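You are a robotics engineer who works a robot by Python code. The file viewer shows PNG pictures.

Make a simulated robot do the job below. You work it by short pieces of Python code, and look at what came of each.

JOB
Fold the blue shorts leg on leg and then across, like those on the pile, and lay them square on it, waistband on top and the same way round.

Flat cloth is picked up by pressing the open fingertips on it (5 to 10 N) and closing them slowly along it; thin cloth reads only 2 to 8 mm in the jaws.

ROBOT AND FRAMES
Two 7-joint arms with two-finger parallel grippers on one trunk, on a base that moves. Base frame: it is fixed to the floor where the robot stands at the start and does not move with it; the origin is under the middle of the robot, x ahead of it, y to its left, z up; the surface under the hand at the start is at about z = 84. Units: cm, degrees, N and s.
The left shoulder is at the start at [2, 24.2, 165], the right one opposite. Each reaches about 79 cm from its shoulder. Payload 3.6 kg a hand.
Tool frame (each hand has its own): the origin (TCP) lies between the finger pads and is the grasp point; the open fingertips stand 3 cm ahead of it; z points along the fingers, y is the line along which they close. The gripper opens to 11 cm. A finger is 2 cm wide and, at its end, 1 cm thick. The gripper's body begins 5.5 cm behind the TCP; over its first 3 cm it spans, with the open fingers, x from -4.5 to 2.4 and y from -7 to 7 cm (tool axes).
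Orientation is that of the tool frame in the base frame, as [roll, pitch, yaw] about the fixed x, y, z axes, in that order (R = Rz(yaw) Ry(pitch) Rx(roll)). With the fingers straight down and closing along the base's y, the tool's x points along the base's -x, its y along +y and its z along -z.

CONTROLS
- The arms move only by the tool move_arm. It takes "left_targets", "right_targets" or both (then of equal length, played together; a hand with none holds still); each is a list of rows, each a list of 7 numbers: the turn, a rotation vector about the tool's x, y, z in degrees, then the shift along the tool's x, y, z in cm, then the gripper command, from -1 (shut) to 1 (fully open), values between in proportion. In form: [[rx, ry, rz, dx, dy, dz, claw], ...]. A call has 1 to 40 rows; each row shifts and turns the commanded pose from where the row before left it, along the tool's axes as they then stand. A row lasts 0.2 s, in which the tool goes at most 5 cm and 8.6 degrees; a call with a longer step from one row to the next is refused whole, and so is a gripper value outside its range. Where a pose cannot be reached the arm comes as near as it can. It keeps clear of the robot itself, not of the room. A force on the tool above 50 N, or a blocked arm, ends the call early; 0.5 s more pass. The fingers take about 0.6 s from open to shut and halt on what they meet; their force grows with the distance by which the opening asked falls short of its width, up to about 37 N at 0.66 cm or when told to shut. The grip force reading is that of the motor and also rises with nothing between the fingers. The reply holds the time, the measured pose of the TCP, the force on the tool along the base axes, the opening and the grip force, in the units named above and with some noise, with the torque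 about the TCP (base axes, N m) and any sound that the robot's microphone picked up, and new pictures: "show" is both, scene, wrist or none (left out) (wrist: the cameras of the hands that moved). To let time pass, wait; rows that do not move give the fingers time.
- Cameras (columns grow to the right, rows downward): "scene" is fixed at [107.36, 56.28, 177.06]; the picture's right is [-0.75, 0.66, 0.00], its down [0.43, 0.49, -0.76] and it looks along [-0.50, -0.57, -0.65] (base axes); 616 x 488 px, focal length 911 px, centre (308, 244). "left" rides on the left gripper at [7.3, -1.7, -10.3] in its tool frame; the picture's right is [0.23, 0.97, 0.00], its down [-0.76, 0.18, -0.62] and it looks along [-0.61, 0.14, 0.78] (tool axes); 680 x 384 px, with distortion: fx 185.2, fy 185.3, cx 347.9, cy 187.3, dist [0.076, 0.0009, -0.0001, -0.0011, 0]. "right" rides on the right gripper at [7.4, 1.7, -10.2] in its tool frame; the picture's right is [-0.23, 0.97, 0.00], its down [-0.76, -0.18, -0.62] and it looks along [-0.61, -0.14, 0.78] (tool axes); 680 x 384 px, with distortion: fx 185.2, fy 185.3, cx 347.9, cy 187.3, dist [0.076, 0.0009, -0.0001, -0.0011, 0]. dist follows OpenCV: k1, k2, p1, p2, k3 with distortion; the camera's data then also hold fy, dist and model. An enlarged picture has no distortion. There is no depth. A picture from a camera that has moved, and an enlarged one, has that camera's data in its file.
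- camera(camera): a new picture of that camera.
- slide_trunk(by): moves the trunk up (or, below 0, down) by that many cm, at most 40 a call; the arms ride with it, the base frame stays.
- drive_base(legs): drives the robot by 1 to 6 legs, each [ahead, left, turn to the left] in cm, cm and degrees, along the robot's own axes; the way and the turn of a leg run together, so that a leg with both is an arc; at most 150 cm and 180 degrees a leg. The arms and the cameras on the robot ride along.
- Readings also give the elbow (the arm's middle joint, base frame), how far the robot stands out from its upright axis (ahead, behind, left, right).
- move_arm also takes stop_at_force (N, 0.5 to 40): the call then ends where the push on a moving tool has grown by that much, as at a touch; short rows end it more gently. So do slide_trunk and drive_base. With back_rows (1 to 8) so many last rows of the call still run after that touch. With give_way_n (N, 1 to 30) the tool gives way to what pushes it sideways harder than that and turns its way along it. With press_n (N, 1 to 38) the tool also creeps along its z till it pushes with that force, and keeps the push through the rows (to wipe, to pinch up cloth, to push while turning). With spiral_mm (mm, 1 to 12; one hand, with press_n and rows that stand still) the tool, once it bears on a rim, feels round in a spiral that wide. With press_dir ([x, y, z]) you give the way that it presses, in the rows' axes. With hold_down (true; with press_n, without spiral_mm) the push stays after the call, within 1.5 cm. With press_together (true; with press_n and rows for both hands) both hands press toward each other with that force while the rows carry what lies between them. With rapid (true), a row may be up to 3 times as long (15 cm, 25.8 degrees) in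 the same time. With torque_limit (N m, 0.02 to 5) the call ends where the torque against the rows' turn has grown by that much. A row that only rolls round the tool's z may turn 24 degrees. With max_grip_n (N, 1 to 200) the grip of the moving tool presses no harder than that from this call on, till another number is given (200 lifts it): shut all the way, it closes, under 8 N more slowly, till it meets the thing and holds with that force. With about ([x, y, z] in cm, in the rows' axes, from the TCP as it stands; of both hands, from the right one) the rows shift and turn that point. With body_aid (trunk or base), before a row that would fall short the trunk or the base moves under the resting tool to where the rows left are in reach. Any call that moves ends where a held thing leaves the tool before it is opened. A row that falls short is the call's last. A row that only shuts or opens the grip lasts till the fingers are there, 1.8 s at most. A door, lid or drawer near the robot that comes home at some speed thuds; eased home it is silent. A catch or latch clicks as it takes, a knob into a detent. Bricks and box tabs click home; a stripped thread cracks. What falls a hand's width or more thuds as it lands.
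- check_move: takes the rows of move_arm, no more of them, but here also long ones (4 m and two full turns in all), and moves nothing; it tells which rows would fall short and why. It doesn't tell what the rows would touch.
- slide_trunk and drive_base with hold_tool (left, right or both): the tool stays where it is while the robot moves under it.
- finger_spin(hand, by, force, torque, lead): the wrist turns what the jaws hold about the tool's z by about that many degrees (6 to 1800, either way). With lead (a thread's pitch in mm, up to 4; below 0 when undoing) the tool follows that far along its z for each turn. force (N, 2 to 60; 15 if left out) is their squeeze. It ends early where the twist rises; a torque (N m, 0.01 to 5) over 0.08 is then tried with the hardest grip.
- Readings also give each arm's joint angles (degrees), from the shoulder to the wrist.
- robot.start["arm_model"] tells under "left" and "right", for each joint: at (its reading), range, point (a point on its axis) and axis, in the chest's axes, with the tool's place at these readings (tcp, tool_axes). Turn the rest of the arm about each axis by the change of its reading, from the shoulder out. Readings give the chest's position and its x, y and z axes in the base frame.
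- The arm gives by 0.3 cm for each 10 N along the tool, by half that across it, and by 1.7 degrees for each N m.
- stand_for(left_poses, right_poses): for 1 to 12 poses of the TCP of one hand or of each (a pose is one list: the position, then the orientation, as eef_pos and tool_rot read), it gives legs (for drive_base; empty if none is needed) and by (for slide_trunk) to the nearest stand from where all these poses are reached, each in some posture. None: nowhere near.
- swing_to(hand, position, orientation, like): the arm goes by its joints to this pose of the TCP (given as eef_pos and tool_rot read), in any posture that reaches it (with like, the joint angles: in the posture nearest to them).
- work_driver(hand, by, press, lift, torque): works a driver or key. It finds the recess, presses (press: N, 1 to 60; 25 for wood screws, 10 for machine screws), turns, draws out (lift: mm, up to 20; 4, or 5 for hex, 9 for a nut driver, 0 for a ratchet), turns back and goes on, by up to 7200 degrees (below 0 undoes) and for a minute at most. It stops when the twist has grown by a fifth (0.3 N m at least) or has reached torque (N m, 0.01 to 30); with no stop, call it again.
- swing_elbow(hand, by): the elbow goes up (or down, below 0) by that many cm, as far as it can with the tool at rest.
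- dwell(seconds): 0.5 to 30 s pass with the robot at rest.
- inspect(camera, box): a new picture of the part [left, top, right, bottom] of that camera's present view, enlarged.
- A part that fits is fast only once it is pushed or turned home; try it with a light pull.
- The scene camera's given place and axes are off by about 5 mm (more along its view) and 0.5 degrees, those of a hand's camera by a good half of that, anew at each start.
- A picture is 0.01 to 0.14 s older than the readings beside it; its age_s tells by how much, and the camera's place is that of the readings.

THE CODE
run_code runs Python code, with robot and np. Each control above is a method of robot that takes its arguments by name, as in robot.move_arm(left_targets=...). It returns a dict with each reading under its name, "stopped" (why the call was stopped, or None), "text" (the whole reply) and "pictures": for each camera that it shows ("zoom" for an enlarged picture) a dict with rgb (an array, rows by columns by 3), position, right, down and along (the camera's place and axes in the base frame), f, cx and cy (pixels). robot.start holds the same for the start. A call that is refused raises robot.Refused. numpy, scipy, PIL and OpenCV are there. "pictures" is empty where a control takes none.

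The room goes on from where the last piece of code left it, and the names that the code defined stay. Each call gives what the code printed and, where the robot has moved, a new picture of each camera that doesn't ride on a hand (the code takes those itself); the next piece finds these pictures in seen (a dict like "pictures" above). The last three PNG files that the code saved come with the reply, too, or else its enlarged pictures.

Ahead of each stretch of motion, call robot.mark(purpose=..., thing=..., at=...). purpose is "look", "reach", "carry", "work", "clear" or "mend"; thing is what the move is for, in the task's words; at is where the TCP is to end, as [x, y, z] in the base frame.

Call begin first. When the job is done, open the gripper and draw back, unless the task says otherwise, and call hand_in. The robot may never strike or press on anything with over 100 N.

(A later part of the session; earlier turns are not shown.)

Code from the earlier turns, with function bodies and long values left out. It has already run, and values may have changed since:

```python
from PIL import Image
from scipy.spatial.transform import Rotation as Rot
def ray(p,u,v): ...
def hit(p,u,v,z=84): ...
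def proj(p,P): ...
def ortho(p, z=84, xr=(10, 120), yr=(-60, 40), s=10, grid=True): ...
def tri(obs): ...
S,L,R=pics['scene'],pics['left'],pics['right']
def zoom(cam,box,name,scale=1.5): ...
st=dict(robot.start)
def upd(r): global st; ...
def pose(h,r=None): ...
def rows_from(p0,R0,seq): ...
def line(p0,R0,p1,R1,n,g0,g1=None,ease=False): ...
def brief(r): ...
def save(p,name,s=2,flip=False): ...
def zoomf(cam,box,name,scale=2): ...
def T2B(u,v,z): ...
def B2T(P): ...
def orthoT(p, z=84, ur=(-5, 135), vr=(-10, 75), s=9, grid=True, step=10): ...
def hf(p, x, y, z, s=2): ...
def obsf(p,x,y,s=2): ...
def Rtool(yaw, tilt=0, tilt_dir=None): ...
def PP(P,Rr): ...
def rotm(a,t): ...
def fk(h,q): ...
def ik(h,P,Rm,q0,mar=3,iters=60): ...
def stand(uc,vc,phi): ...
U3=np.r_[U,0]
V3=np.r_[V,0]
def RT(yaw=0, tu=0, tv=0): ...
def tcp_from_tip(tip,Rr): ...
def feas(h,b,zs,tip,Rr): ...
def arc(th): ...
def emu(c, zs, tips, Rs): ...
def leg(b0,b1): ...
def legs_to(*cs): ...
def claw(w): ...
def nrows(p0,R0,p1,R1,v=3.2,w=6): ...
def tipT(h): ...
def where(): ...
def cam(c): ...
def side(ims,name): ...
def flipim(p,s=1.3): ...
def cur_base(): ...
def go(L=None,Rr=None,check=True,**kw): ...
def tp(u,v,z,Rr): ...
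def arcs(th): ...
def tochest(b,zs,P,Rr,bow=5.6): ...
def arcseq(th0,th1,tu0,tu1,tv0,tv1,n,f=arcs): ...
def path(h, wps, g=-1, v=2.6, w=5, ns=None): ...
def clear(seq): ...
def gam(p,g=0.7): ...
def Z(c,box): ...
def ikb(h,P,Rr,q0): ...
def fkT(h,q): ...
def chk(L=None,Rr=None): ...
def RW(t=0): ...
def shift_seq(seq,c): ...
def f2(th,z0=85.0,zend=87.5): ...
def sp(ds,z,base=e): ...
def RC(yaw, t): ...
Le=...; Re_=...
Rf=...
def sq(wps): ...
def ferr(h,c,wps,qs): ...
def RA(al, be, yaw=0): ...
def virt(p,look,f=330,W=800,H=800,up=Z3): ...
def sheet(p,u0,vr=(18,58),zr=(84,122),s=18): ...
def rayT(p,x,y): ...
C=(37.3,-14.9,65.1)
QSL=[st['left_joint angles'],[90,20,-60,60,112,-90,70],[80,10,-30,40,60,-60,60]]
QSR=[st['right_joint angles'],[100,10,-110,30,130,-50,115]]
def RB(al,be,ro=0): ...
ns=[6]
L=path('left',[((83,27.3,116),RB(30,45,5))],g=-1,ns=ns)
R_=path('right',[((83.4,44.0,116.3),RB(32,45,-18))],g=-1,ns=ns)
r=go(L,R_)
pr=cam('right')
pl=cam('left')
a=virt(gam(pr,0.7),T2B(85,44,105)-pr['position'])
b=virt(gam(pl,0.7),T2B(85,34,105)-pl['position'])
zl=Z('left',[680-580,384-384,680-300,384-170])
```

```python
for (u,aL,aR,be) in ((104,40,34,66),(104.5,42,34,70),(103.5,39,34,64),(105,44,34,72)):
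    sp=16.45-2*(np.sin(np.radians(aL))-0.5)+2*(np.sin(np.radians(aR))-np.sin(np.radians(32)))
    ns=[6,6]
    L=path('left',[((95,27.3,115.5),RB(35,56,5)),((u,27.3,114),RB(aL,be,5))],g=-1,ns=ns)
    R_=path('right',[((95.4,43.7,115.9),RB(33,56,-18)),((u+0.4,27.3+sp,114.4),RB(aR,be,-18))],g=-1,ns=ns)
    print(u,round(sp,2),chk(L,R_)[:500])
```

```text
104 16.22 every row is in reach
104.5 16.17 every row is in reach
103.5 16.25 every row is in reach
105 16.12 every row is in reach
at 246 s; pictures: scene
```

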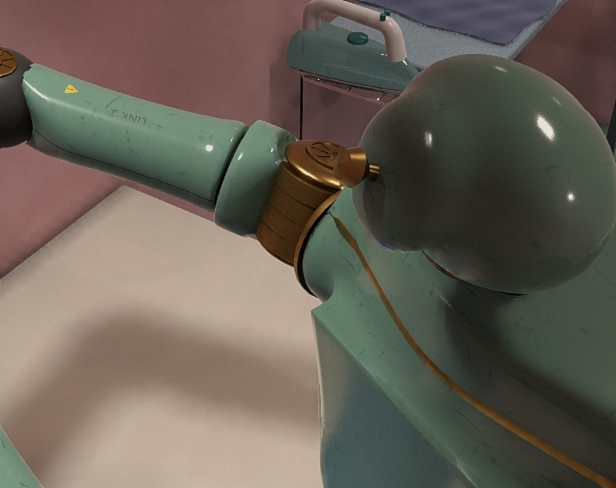

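```python
def ext(u,aL,aR,be,z=114):
    sp=16.45-2*(np.sin(np.radians(aL))-0.5)+2*(np.sin(np.radians(aR))-np.sin(np.radians(32)))
    ns=[6,6]
    L=path('left',[((95,27.3,115.8),RB(min(aL,35),56,5)),((u,27.3,z),RB(aL,be,5))],g=-1,ns=ns)
    R_=path('right',[((95.4,43.7,116.2),RB(33,56,-18)),((u+0.4,27.3+sp,z+0.4),RB(aR,be,-18))],g=-1,ns=ns)
    return L,R_
for aL in (33,37,41,45):
    for be in (58,66,74):
        best=None
        for u in (101,102,103,104,105,106,107):
            t=chk(*ext(u,aL,33,be))
            if 'every row is in reach' in t: best=u
            else: break
        print(aL,be,best,t[:110].replace('\n',' '))
```

```text
33 58 102 left hand would fall short: row 12 (row 12: joint 2 at its end (1 is at the shoulder); short by 0.7 cm and 0.0
33 66 103 left hand would fall short: row 12 (row 12: joint 2 at its end (1 is at the shoulder); short by 0.6 cm and 1.0
33 74 104 left hand would fall short: row 12 (row 12: joint 2 at its end (1 is at the shoulder); short by 1.0 cm and 1.0
37 58 103 left hand would fall short: row 12 (row 12: the arm is stretched; short by 0.7 cm and 0.0 degrees; the last po
37 66 104 left hand would fall short: row 12 (row 12: joint 2 at its end (1 is at the shoulder); short by 0.7 cm and 1.0
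37 74 105 left hand would fall short: row 12 (row 12: joint 2 at its end (1 is at the shoulder); short by 1.0 cm and 1.0
41 58 103 right hand would fall short: row 12 (row 12: the arm is stretched; short by 0.7 cm and 0.0 degrees; the last p
41 66 104 right hand would fall short: row 12 (row 12: the arm is stretched; short by 0.6 cm and 0.0 degrees; the last p
41 74 105 left hand would fall short: row 12 (row 12: joint 2 at its end (1 is at the shoulder); short by 0.6 cm and 1.0
45 58 103 right hand would fall short: row 12 (row 12: the arm is stretched; short by 0.7 cm and 0.0 degrees; the last p
45 66 104 right hand would fall short: row 12 (row 12: the arm is stretched; short by 0.6 cm and 1.0 degrees; the last p
45 74 105 right hand would fall short: row 12 (row 12: the arm is stretched; short by 0.9 cm and 1.0 degrees; the last p
at 246 s; pictures: scene
```

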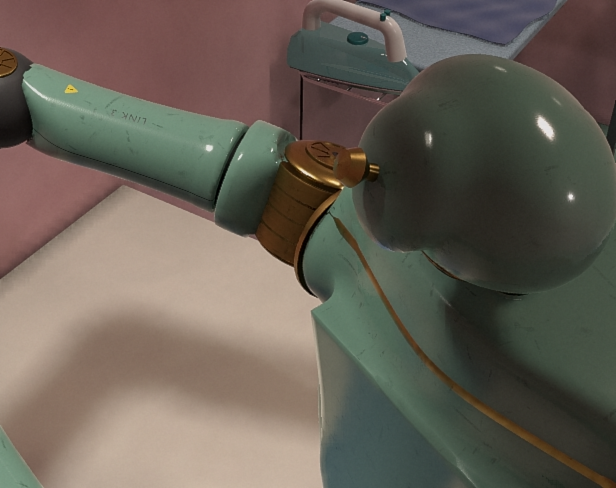

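```python
robot.mark(purpose='carry',thing='blue shorts',at=list(map(float,tp(104,27.3,115,RB(38,68,5)))))
L,R_=ext(104,38,33,68,z=115)
r=go(L,R_); where(); brief(r)
pr=cam('right'); pl=cam('left')
save(gam(pr,0.7),'r0.png',2,True);save(gam(pl,0.7),'l0.png',2,True)
```

```text
stopped None
stand [ 37.28 -14.89] phi 65.1 tips [103.89  27.21 115.05] [104.44  43.54 115.49]
t 249.0 stopped None
left [134.22, 12.08, 115.95] [107.6, 8.6, 69.1] F [-0.2, -1.5, 0.9] gap 0.7 gf 24.8 elb [96.91, 39.7, 123.3] q [92.7, -16.8, -92.8, 25.0, 39.4, -34.4, -7.3]
right [139.28, -3.67, 116.42] [110.8, 28.9, 81.8] F [-2.8, 3.7, 2.6] gap 0.44 gf 37.0 elb [93.32, 0.41, 125.09] q [97.7, 10.2, -109.3, 29.1, 51.0, -33.5, 139.4]
base [60.9, 32.73, -8.4] chest [64.54, 31.98, 125.09] [0.9843, -0.1472, -0.097] [-36.5, 39.9] [86.0, 31.0, 31.0, 34.0]
at 249 s; pictures: scene, r0.png, l0.png
```

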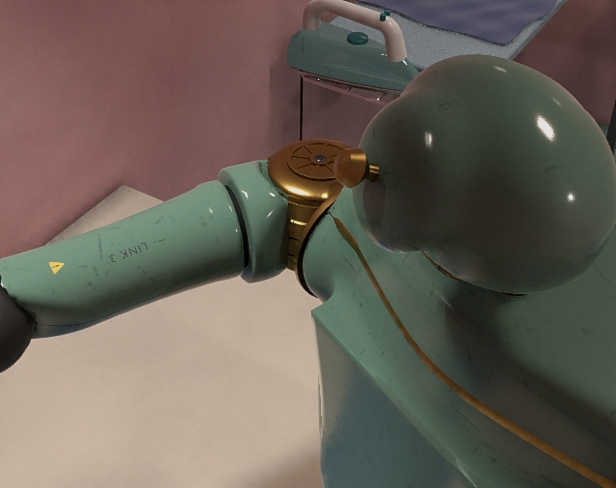

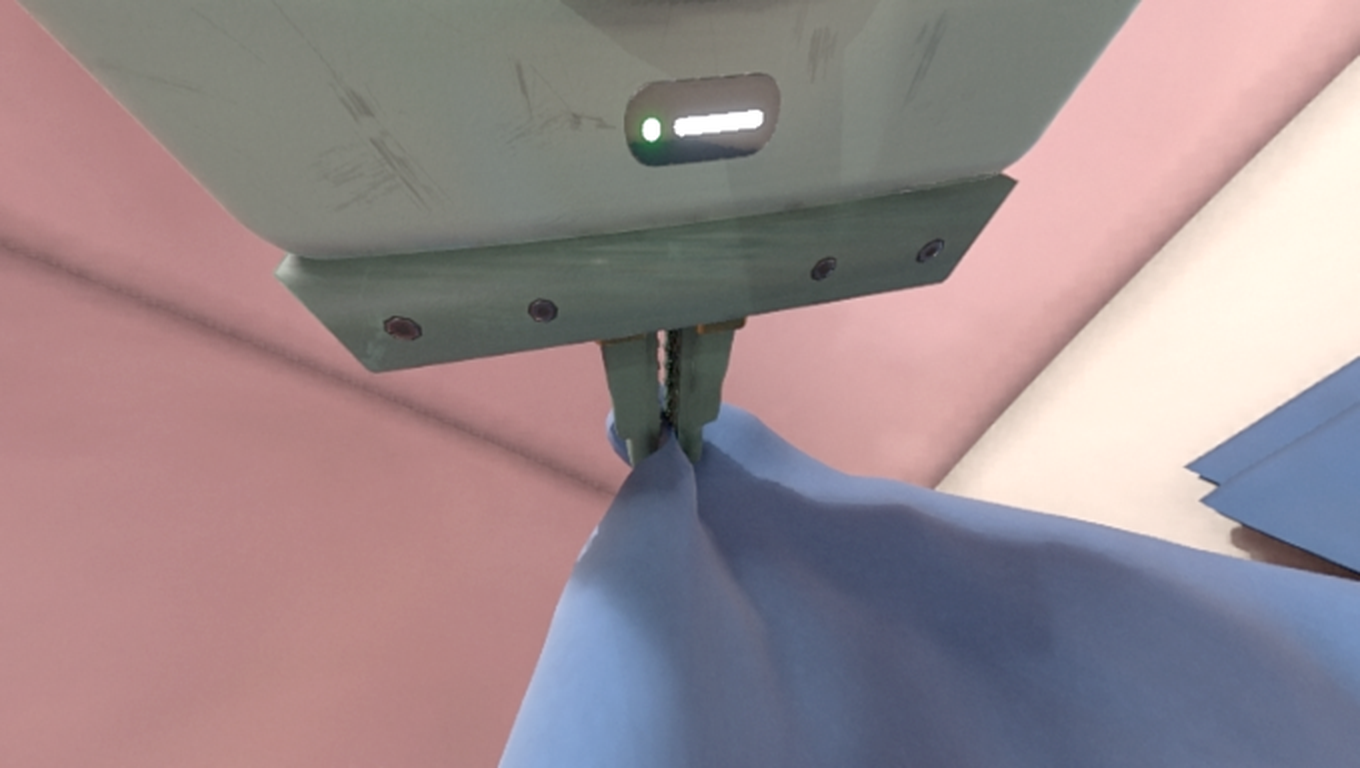

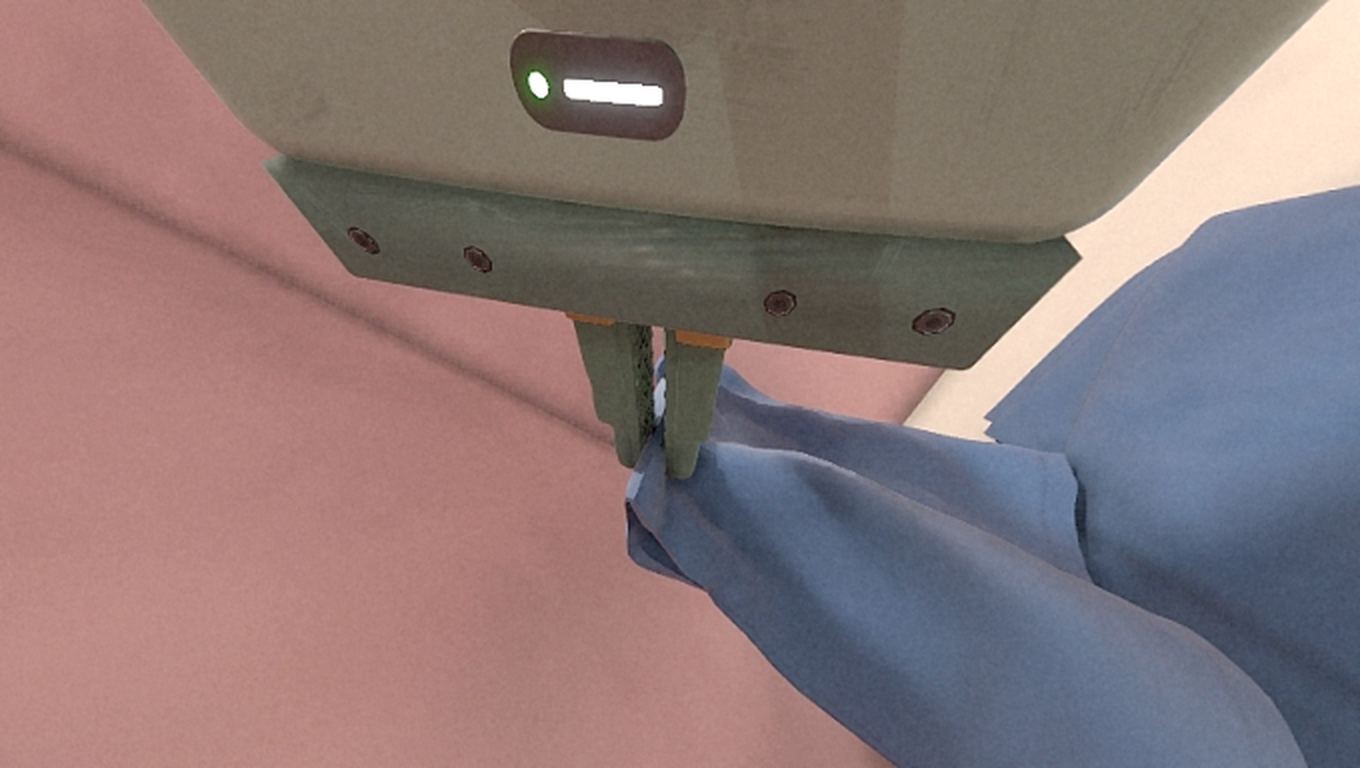

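```python
print(B2T(pl['position']),B2T(pr['position']))
for nm,p_,pts in (('R',pr,[(935,488),(1150,533),(1355,582),(1186,467),(1202,500)]),('L',pl,[(905,427),(1063,455),(1078,490),(1078,540),(1092,580),(1200,635),(1270,700),(1305,765),(890,765),(985,418)])):
    for x,y in pts:
        o,d=rayT(p_,x,y)
        print(nm,(x,y),[np.round(o+d*(zz-o[2])/d[2],1).tolist() for zz in (100,94,91,87.7)])
zl=Z('left',[0,0,680-430,384-170]); save(gam(zl,0.55),'z1.png',2,True)
a=virt(gam(pr,0.7),T2B(102,46,102)-pr['position']); b=virt(gam(pl,0.7),T2B(102,34,100)-pl['position'])
side([a,b],'v.png')
```

```text
[ 98.06  13.17 116.28] [ 97.6   30.04 117.44]
R (935, 488) [[102.7, 50.1, 100.0], [104.4, 57.0, 94.0], [105.3, 60.4, 91.0], [106.2, 64.2, 87.7]]
R (1150, 533) [[99.2, 42.8, 100.0], [99.7, 47.2, 94.0], [100.0, 49.4, 91.0], [100.3, 51.8, 87.7]]
R (1355, 582) [[98.0, 39.9, 100.0], [98.1, 43.3, 94.0], [98.1, 45.0, 91.0], [98.2, 46.9, 87.7]]
R (1186, 467) [[96.9, 43.5, 100.0], [96.6, 48.2, 94.0], [96.5, 50.5, 91.0], [96.4, 53.1, 87.7]]
R (1202, 500) [[97.6, 42.7, 100.0], [97.6, 47.0, 94.0], [97.6, 49.2, 91.0], [97.6, 51.6, 87.7]]
L (905, 427) [[99.2, 40.4, 100.0], [99.6, 50.5, 94.0], [99.8, 55.5, 91.0], [100.1, 61.0, 87.7]]
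L (1063, 455) [[96.9, 30.8, 100.0], [96.5, 37.3, 94.0], [96.3, 40.6, 91.0], [96.1, 44.1, 87.7]]
L (1078, 490) [[97.9, 29.4, 100.0], [97.9, 35.4, 94.0], [97.9, 38.4, 91.0], [97.8, 41.7, 87.7]]
L (1078, 540) [[99.5, 28.2, 100.0], [100.1, 33.7, 94.0], [100.4, 36.5, 91.0], [100.7, 39.5, 87.7]]
L (1092, 580) [[100.4, 27.1, 100.0], [101.3, 32.2, 94.0], [101.8, 34.7, 91.0], [102.3, 37.5, 87.7]]
L (1200, 635) [[100.0, 24.7, 100.0], [100.8, 28.9, 94.0], [101.1, 31.0, 91.0], [101.5, 33.3, 87.7]]
L (1270, 700) [[100.4, 23.3, 100.0], [101.3, 27.0, 94.0], [101.7, 28.8, 91.0], [102.2, 30.9, 87.7]]
L (1305, 765) [[101.1, 22.4, 100.0], [102.3, 25.8, 94.0], [102.8, 27.5, 91.0], [103.5, 29.4, 87.7]]
L (890, 765) [[111.8, 27.5, 100.0], [116.8, 32.8, 94.0], [119.4, 35.4, 91.0], [122.1, 38.3, 87.7]]
L (985, 418) [[96.7, 35.4, 100.0], [96.1, 43.6, 94.0], [95.9, 47.7, 91.0], [95.6, 52.2, 87.7]]
at 251 s; pictures: z1.png, v.png
```

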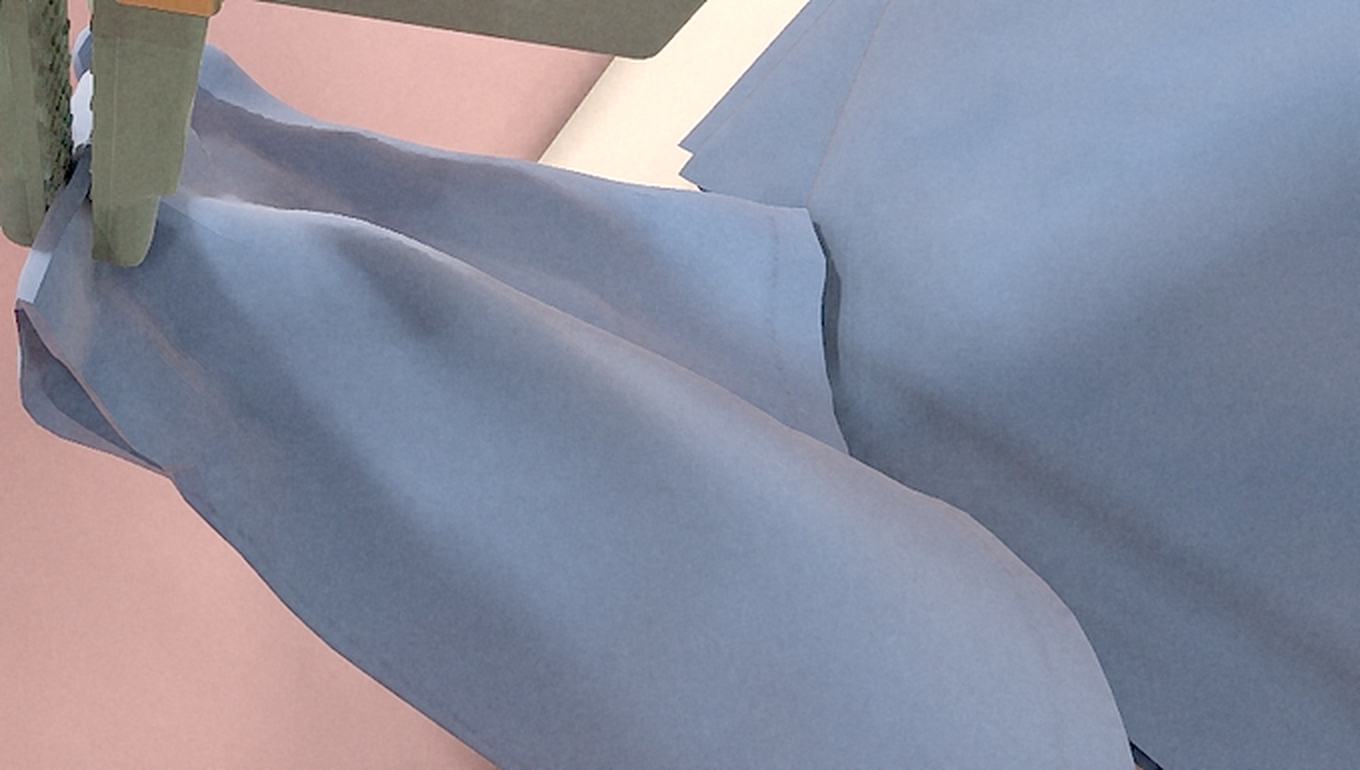

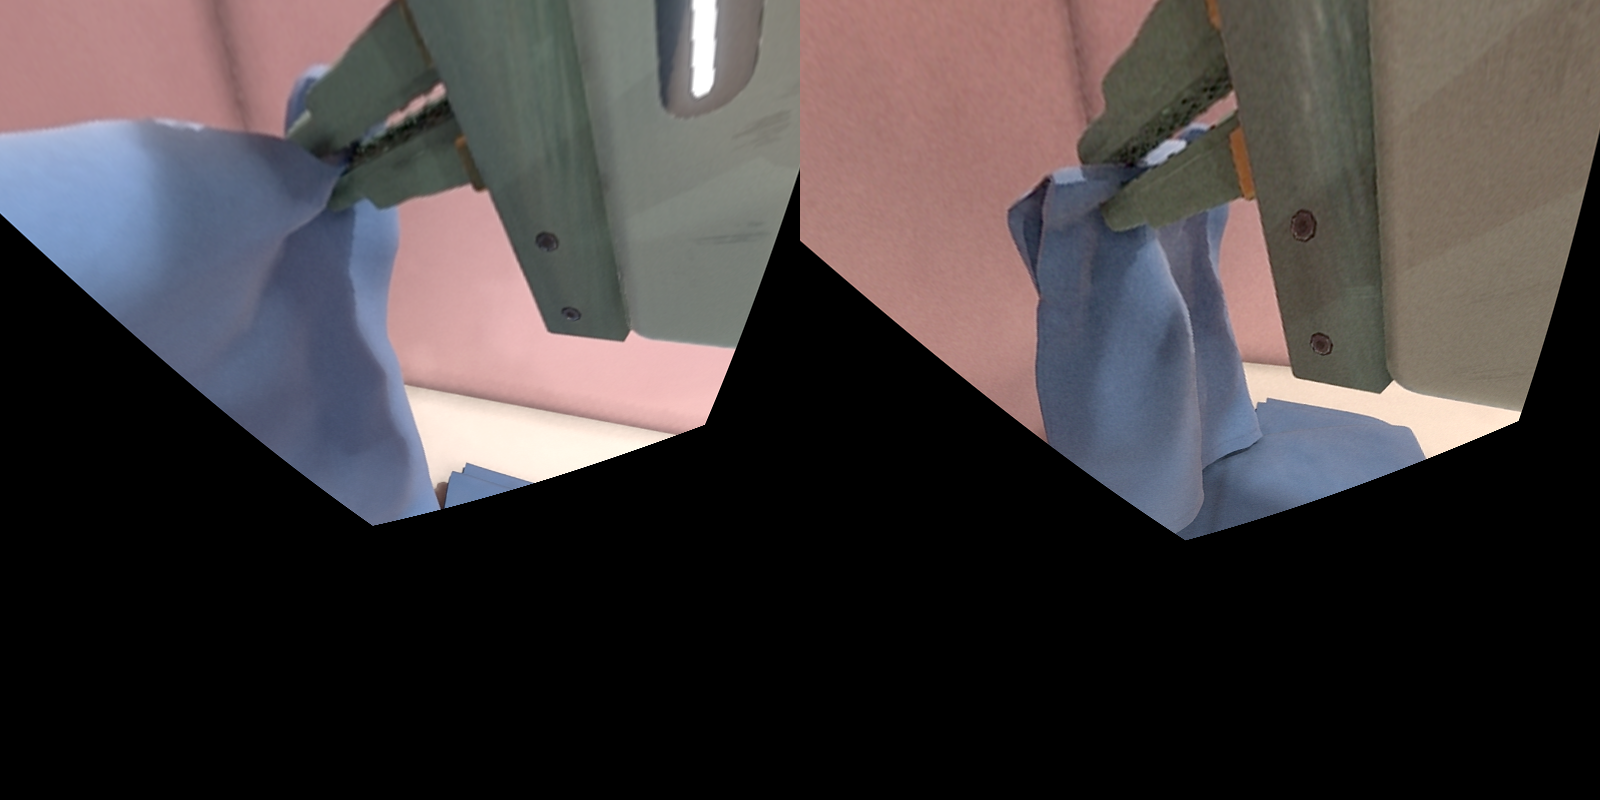

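```python
import os,time,glob
fs=sorted(glob.glob('*.png'),key=os.path.getmtime)
for f in fs: print(f,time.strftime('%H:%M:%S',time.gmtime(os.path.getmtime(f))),Image.open(f).size)
print(os.getcwd())
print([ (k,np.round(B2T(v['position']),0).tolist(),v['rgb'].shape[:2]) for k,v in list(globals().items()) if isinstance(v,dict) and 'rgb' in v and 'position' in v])
```

```text
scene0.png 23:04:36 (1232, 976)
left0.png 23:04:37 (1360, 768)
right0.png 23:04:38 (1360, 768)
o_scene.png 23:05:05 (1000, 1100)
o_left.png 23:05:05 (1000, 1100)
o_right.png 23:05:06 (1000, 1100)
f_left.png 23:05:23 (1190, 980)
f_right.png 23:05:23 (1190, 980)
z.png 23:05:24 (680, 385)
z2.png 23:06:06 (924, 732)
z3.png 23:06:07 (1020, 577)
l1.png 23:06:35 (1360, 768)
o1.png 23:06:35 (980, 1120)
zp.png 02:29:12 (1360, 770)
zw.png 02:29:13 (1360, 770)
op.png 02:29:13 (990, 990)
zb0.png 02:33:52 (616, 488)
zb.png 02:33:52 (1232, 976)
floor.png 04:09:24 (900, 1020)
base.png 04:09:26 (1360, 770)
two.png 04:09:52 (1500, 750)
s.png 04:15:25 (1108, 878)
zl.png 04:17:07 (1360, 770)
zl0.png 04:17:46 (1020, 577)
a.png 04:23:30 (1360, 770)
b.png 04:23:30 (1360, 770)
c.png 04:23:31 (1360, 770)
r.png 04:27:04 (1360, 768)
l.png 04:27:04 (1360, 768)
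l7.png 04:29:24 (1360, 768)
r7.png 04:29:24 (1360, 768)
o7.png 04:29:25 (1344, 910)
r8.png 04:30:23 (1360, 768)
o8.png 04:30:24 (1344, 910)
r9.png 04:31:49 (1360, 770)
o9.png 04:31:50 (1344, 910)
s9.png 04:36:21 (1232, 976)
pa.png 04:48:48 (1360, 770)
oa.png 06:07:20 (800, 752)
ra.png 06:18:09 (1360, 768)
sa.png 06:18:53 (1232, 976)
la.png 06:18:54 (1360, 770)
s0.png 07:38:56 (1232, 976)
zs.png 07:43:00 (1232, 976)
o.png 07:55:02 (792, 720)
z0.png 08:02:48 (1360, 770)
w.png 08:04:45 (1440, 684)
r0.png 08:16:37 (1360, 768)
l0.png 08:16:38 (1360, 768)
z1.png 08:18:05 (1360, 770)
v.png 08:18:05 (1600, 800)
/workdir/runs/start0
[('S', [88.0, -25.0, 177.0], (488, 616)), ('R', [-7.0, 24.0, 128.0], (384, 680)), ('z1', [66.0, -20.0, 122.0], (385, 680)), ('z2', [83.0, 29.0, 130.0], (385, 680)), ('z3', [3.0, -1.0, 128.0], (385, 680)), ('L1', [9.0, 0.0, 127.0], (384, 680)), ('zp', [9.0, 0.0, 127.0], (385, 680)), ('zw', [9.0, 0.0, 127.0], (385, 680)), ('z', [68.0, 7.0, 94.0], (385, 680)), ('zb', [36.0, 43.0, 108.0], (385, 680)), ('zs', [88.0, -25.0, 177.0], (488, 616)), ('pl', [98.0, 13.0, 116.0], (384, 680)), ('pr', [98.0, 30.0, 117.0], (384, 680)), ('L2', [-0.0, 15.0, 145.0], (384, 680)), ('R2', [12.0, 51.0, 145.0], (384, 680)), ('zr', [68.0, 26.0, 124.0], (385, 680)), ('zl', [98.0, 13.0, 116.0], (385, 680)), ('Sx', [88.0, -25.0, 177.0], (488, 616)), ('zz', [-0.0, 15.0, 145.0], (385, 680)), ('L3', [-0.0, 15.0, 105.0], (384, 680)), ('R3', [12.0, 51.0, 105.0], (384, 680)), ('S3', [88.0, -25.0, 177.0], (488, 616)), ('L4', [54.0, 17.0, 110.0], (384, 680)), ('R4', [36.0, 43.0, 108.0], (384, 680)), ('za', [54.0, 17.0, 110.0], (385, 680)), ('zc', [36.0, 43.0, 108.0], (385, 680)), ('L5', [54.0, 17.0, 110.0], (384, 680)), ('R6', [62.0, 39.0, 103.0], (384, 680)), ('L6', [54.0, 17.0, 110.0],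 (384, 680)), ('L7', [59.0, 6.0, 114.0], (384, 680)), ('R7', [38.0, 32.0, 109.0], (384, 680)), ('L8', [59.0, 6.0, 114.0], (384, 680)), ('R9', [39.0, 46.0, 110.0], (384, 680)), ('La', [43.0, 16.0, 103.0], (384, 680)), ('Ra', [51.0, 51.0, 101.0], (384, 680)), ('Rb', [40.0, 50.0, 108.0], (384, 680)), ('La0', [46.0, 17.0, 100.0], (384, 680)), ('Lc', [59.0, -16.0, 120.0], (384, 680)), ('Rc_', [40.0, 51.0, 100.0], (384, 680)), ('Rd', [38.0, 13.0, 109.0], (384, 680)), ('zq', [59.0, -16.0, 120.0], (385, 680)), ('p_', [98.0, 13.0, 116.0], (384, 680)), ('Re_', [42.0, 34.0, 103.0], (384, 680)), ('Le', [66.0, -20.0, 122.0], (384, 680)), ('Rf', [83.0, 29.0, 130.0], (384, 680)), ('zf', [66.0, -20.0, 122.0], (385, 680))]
at 251 s; pictures: none, as the robot has not moved
```

View /workdir/runs/start0/oa.png

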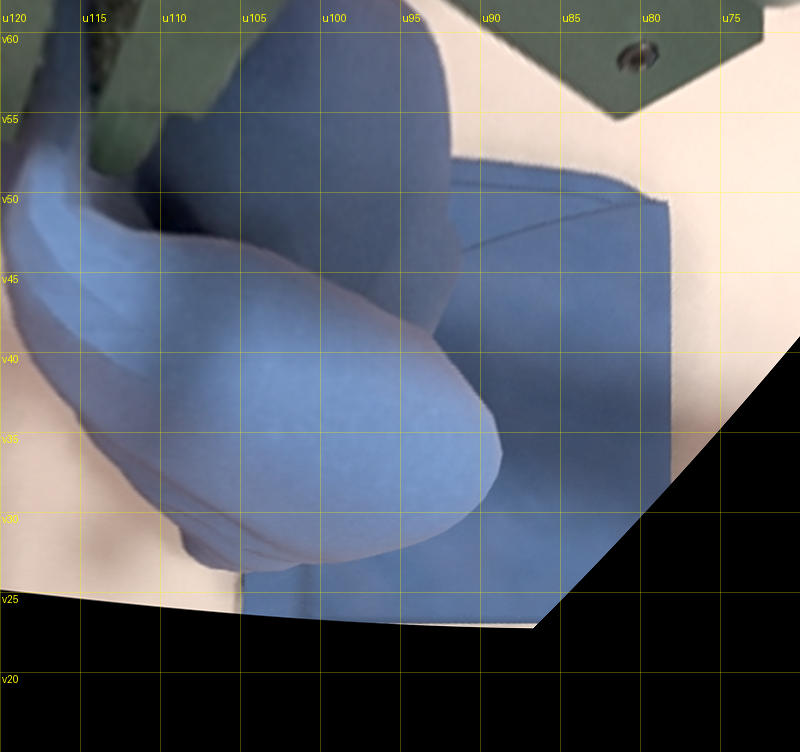

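View /workdir/runs/start0/op.png

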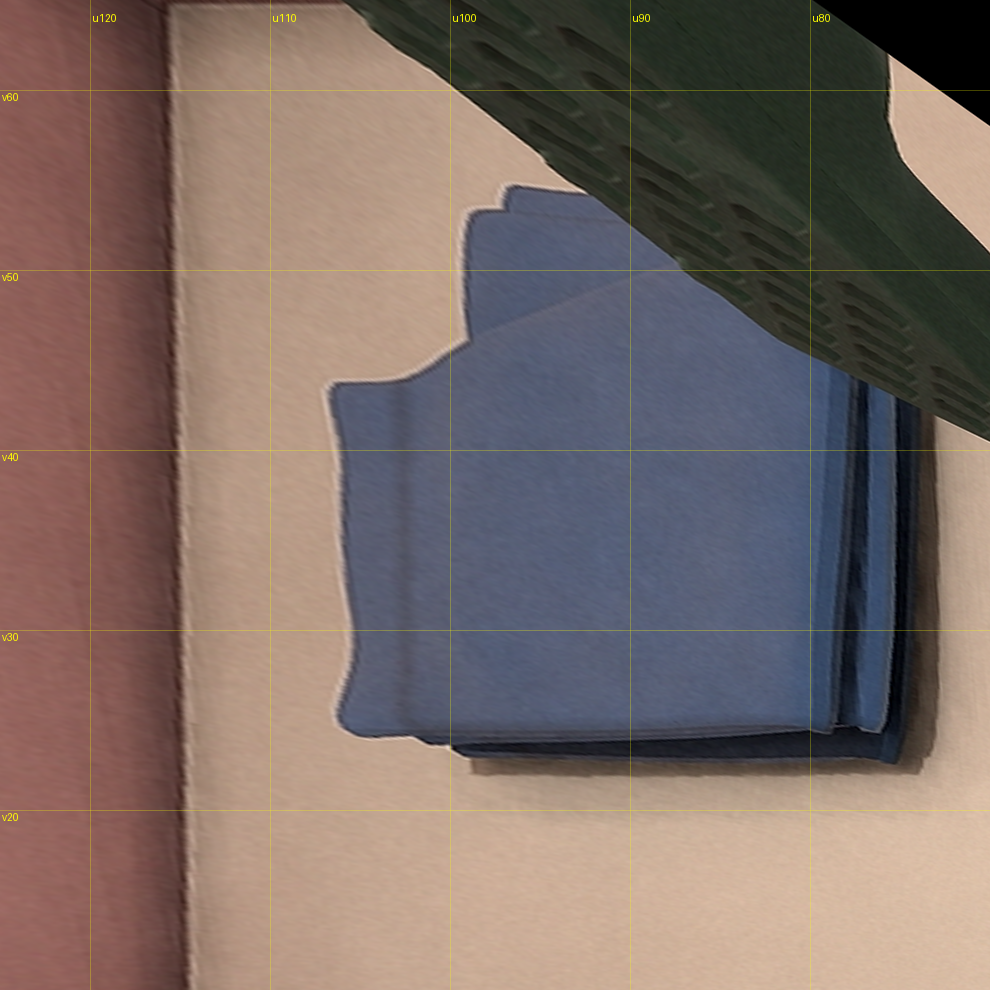

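```python
where()
a=orthoT(gam(S,0.8),84,(5,75),(0,70),s=9,step=5)
b=orthoT(gam(Re_,0.8),85,(25,70),(10,55),s=14,step=5)
side([a,b],'k1.png')
a=orthoT(gam(Rf,0.7),87.5,(70,115),(15,60),s=14,step=5)
b=orthoT(gam(Le,0.7),85,(25,70),(10,55),s=14,step=5)
side([a,b],'k2.png')
```

```text
stand [ 37.28 -14.89] phi 65.1 tips [103.89  27.21 115.05] [104.44  43.54 115.49]
at 251 s; pictures: k1.png, k2.png
```

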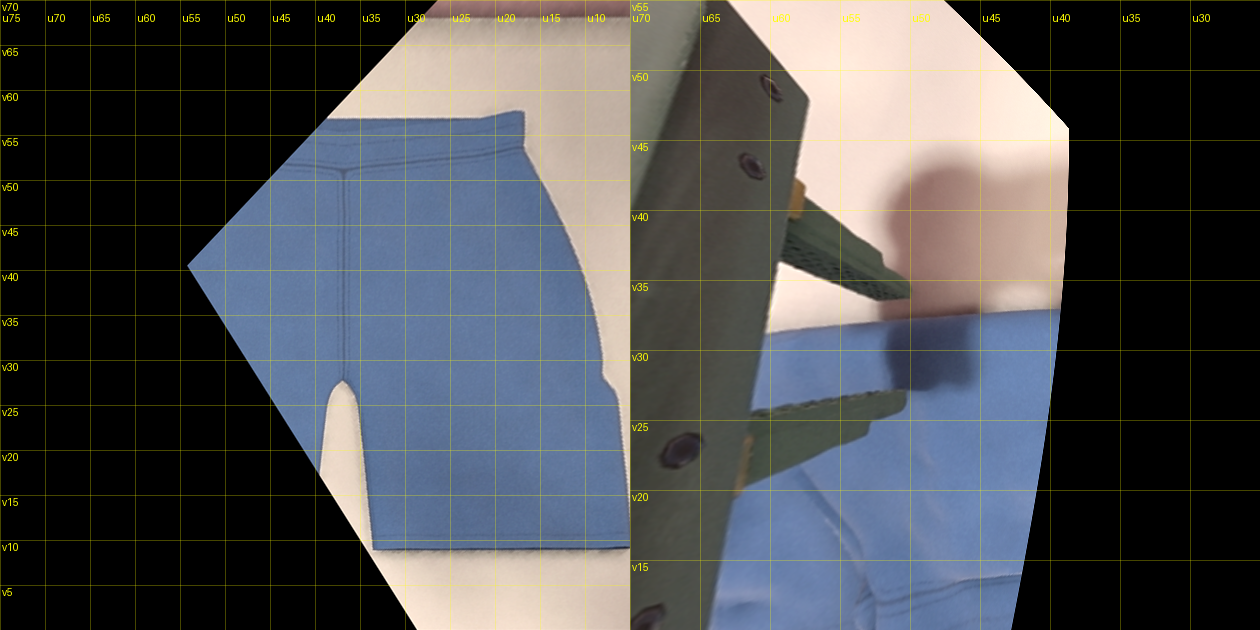

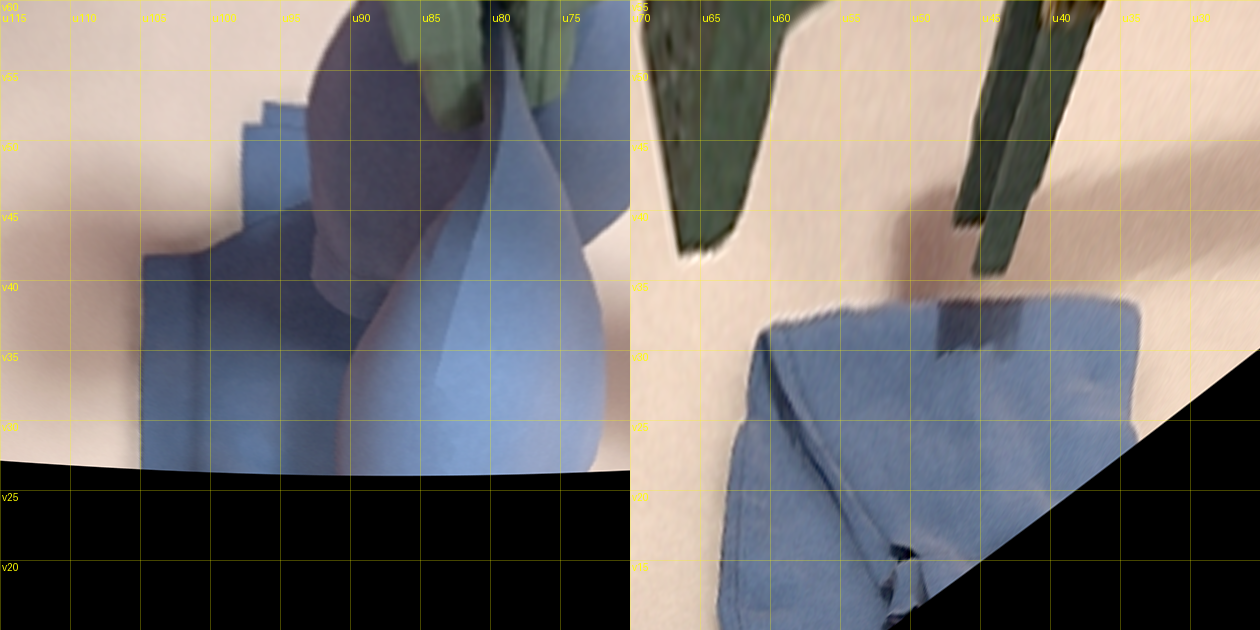

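```python
def both(wps,ns):
    # wps: (u, vleft, z, aL, aR, beta[, dz right, du right])
    Lw=[];Rw=[]
    for w in wps:
        u,v,z_,aL,aR,be=w[:6]; dz=w[6] if len(w)>6 else 0; du=w[7] if len(w)>7 else 0
        sp=16.45-2*(np.sin(np.radians(aL))-0.5)+2*(np.sin(np.radians(aR))-np.sin(np.radians(32)))
        sv=np.sqrt(sp**2-dz**2-du**2)
        Lw.append(((u,v,z_),RB(aL,be,5))); Rw.append(((u+0.4+du,v+sv,z_+0.4+dz),RB(aR,be,-18)))
    return path('left',Lw,g=-1,ns=ns),path('right',Rw,g=-1,ns=ns)
L,R_=both([(102,28.5,113.5,38,31,64,-1.5,1.0),(97,28.5,111,36,29,56,-1.5,1.5)],[3,5])
r=go(L,R_); where(); print(r['left_contact_force'],r['right_contact_force'],r['left_finger_gap'],r['right_finger_gap'])
pr=cam('right'); pl=cam('left')
save(gam(pr,0.7),'r0.png',2,True);save(gam(pl,0.6),'l0.png',2,True)
```

```text
stopped None
stand [ 37.29 -14.9 ] phi 65.1 tips [ 97.16  28.45 110.89] [ 98.95  44.55 109.88]
[0.2, -2.1, -0.2] [-2.8, 4.2, 3.1] 0.7 0.44
at 256 s; pictures: scene, r0.png, l0.png
```

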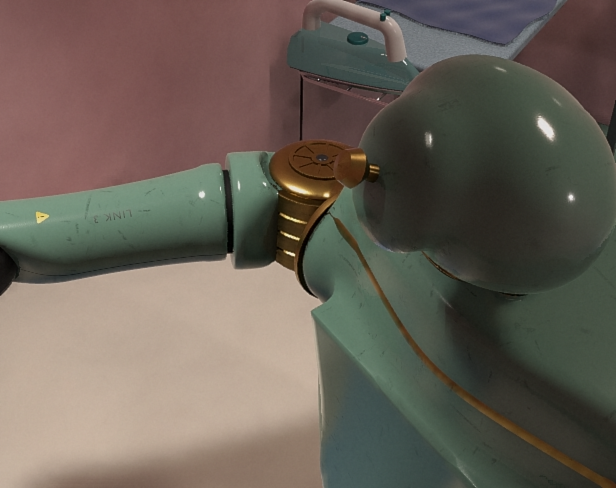

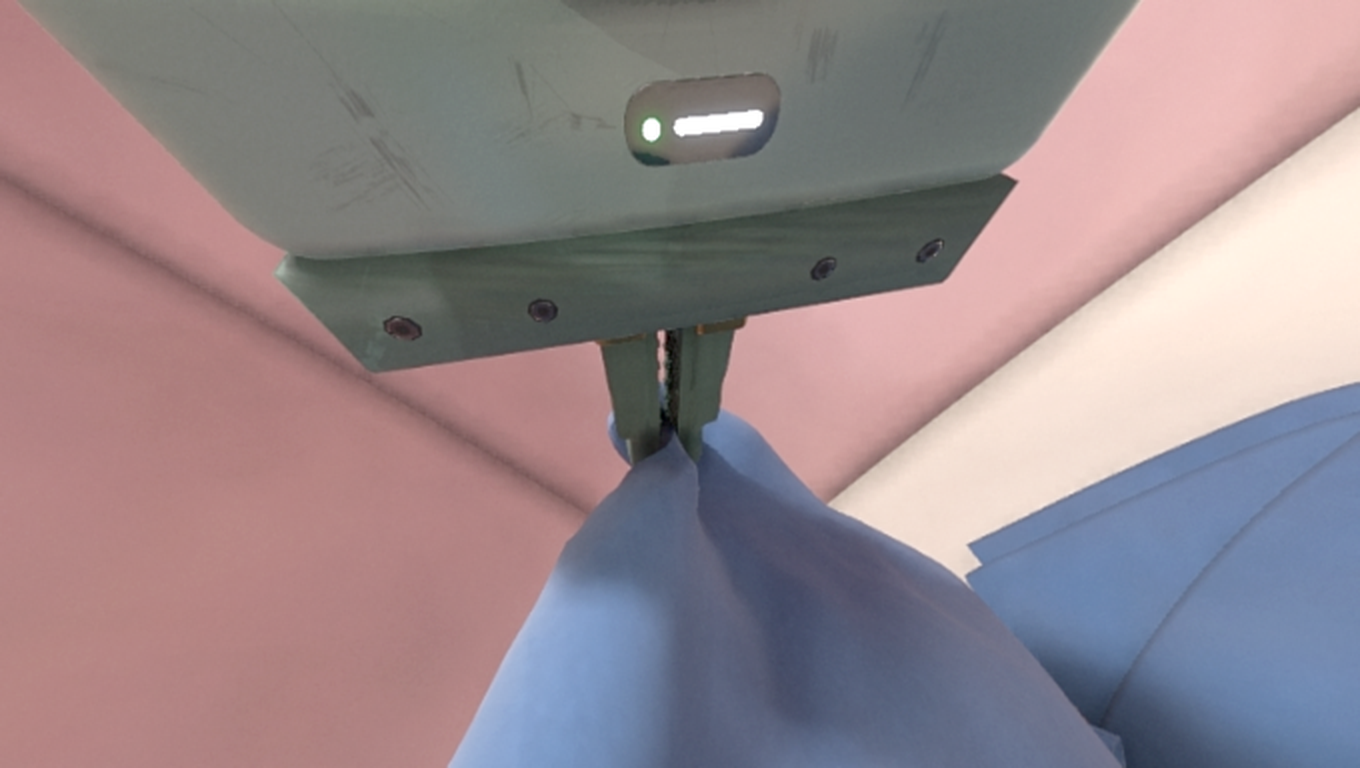

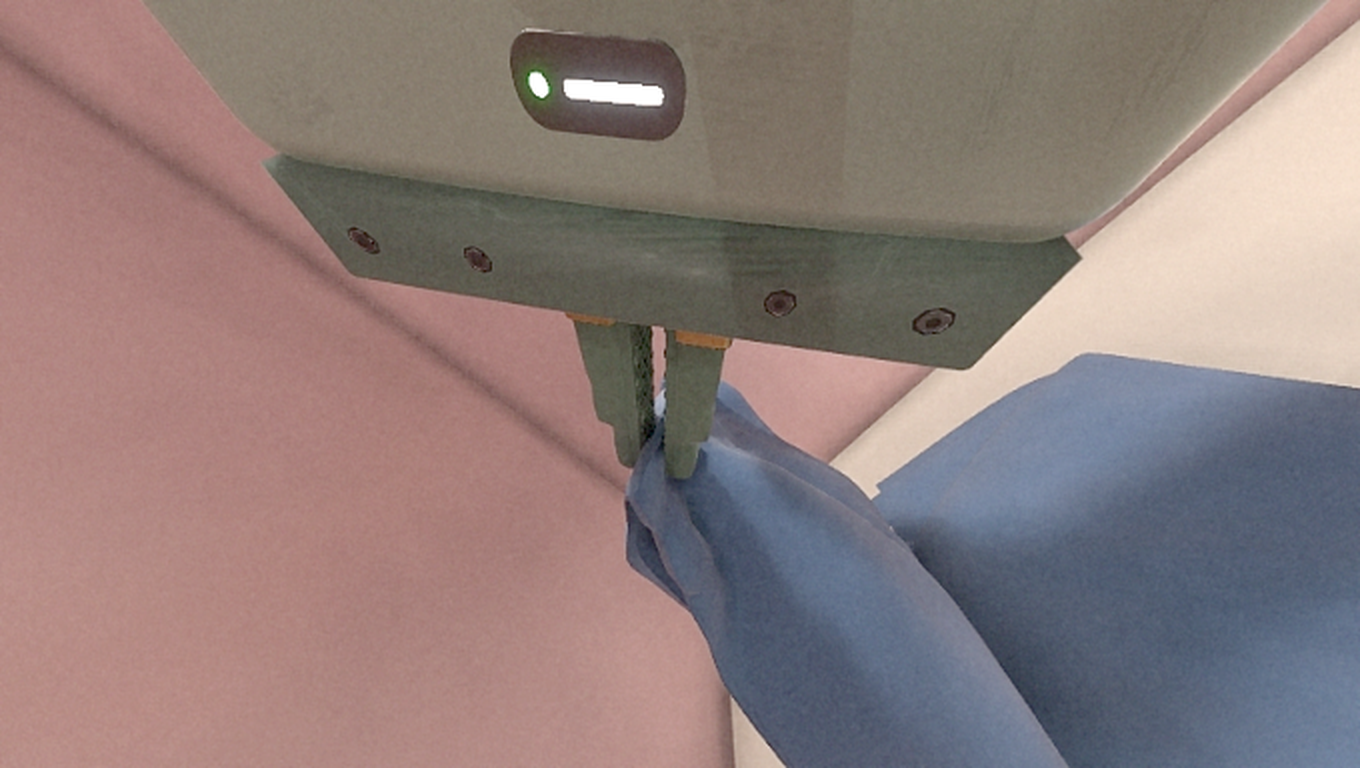

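```python
print(hf(pr,1120,738,88.5),hf(pr,1100,728,88.5))
L,R_=both([(91,27.5,106.5,34,26,50,-0.7,0.3),(85,27.3,100,32,22,45,0,0),(81,27.3,94.5,30,20,42,0,0)],[5,6,5])
r=go(L,R_); where(); print(r['left_contact_force'],r['right_contact_force'],r['left_finger_gap'],r['right_finger_gap'])
pr=cam('right'); pl=cam('left')
save(gam(pr,0.7),'r0.png',2,True);save(gam(pl,0.6),'l0.png',2,True)
```

```text
[97.02 43.31 88.5 ] [97.34 43.71 88.5 ]
stopped None
stand [ 37.25 -14.88] phi 65.1 tips [80.94 27.15 94.64] [81.32 43.54 94.9 ]
[-2.2, 0.4, 1.7] [-0.2, 1.0, 1.4] 0.7 0.44
at 262 s; pictures: scene, r0.png, l0.png
```

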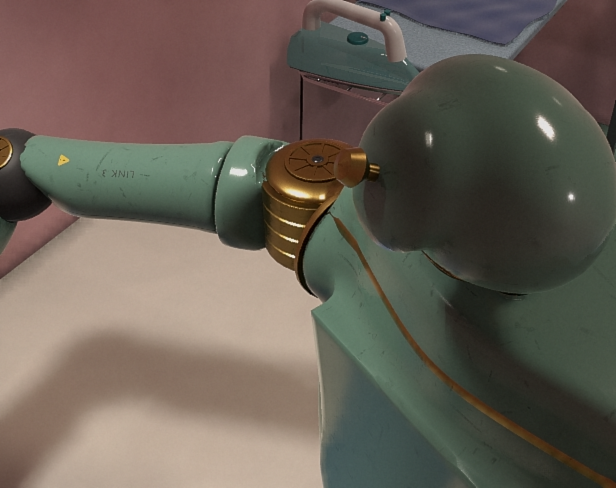

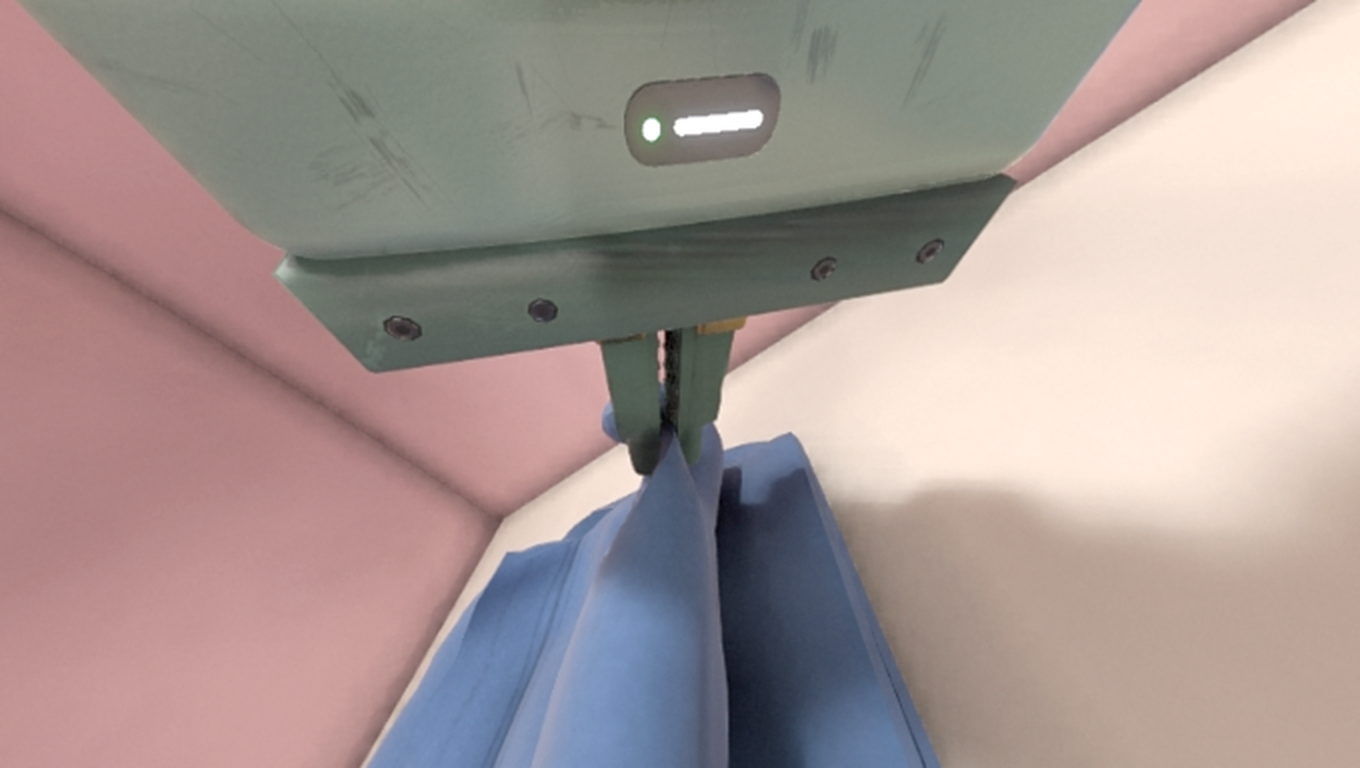

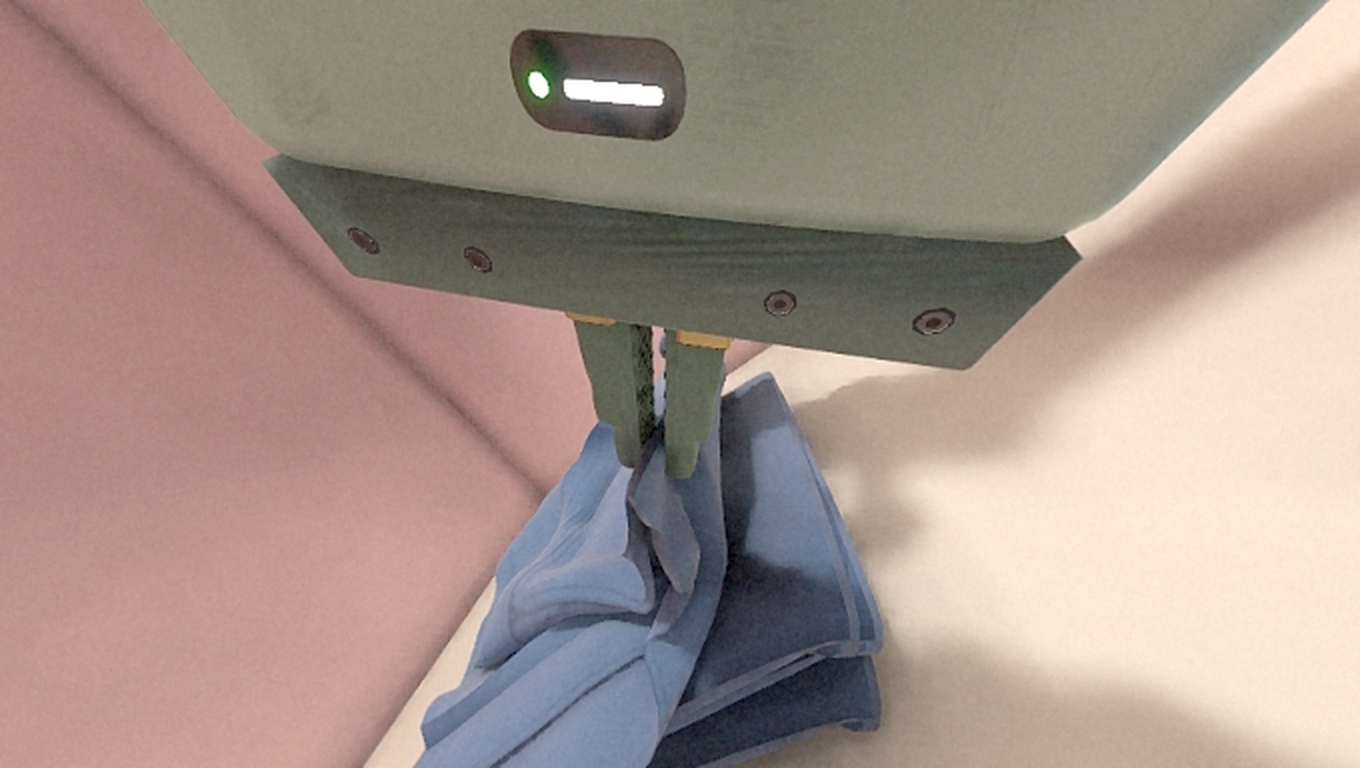

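```python
where()
pr=cam('right'); pl=cam('left')
zl=Z('left',[680-400,0,680-180,384-190]); save(gam(zl,0.7),'z1.png',2,True)
a=orthoT(gam(pr,0.7),89.5,(72,115),(15,60),s=15,step=5)
b=orthoT(gam(pl,0.7),89.5,(72,115),(15,60),s=15,step=5)
side([a,b],'k1.png')
a=virt(gam(pr,0.7),T2B(95,42,89)-pr['position'],f=420); b=virt(gam(pl,0.7),T2B(93,30,89)-pl['position'],f=420)
side([a,b],'v.png')
```

```text
stand [ 37.25 -14.88] phi 65.1 tips [80.94 27.15 94.64] [81.32 43.54 94.9 ]
at 262 s; pictures: z1.png, k1.png, v.png
```

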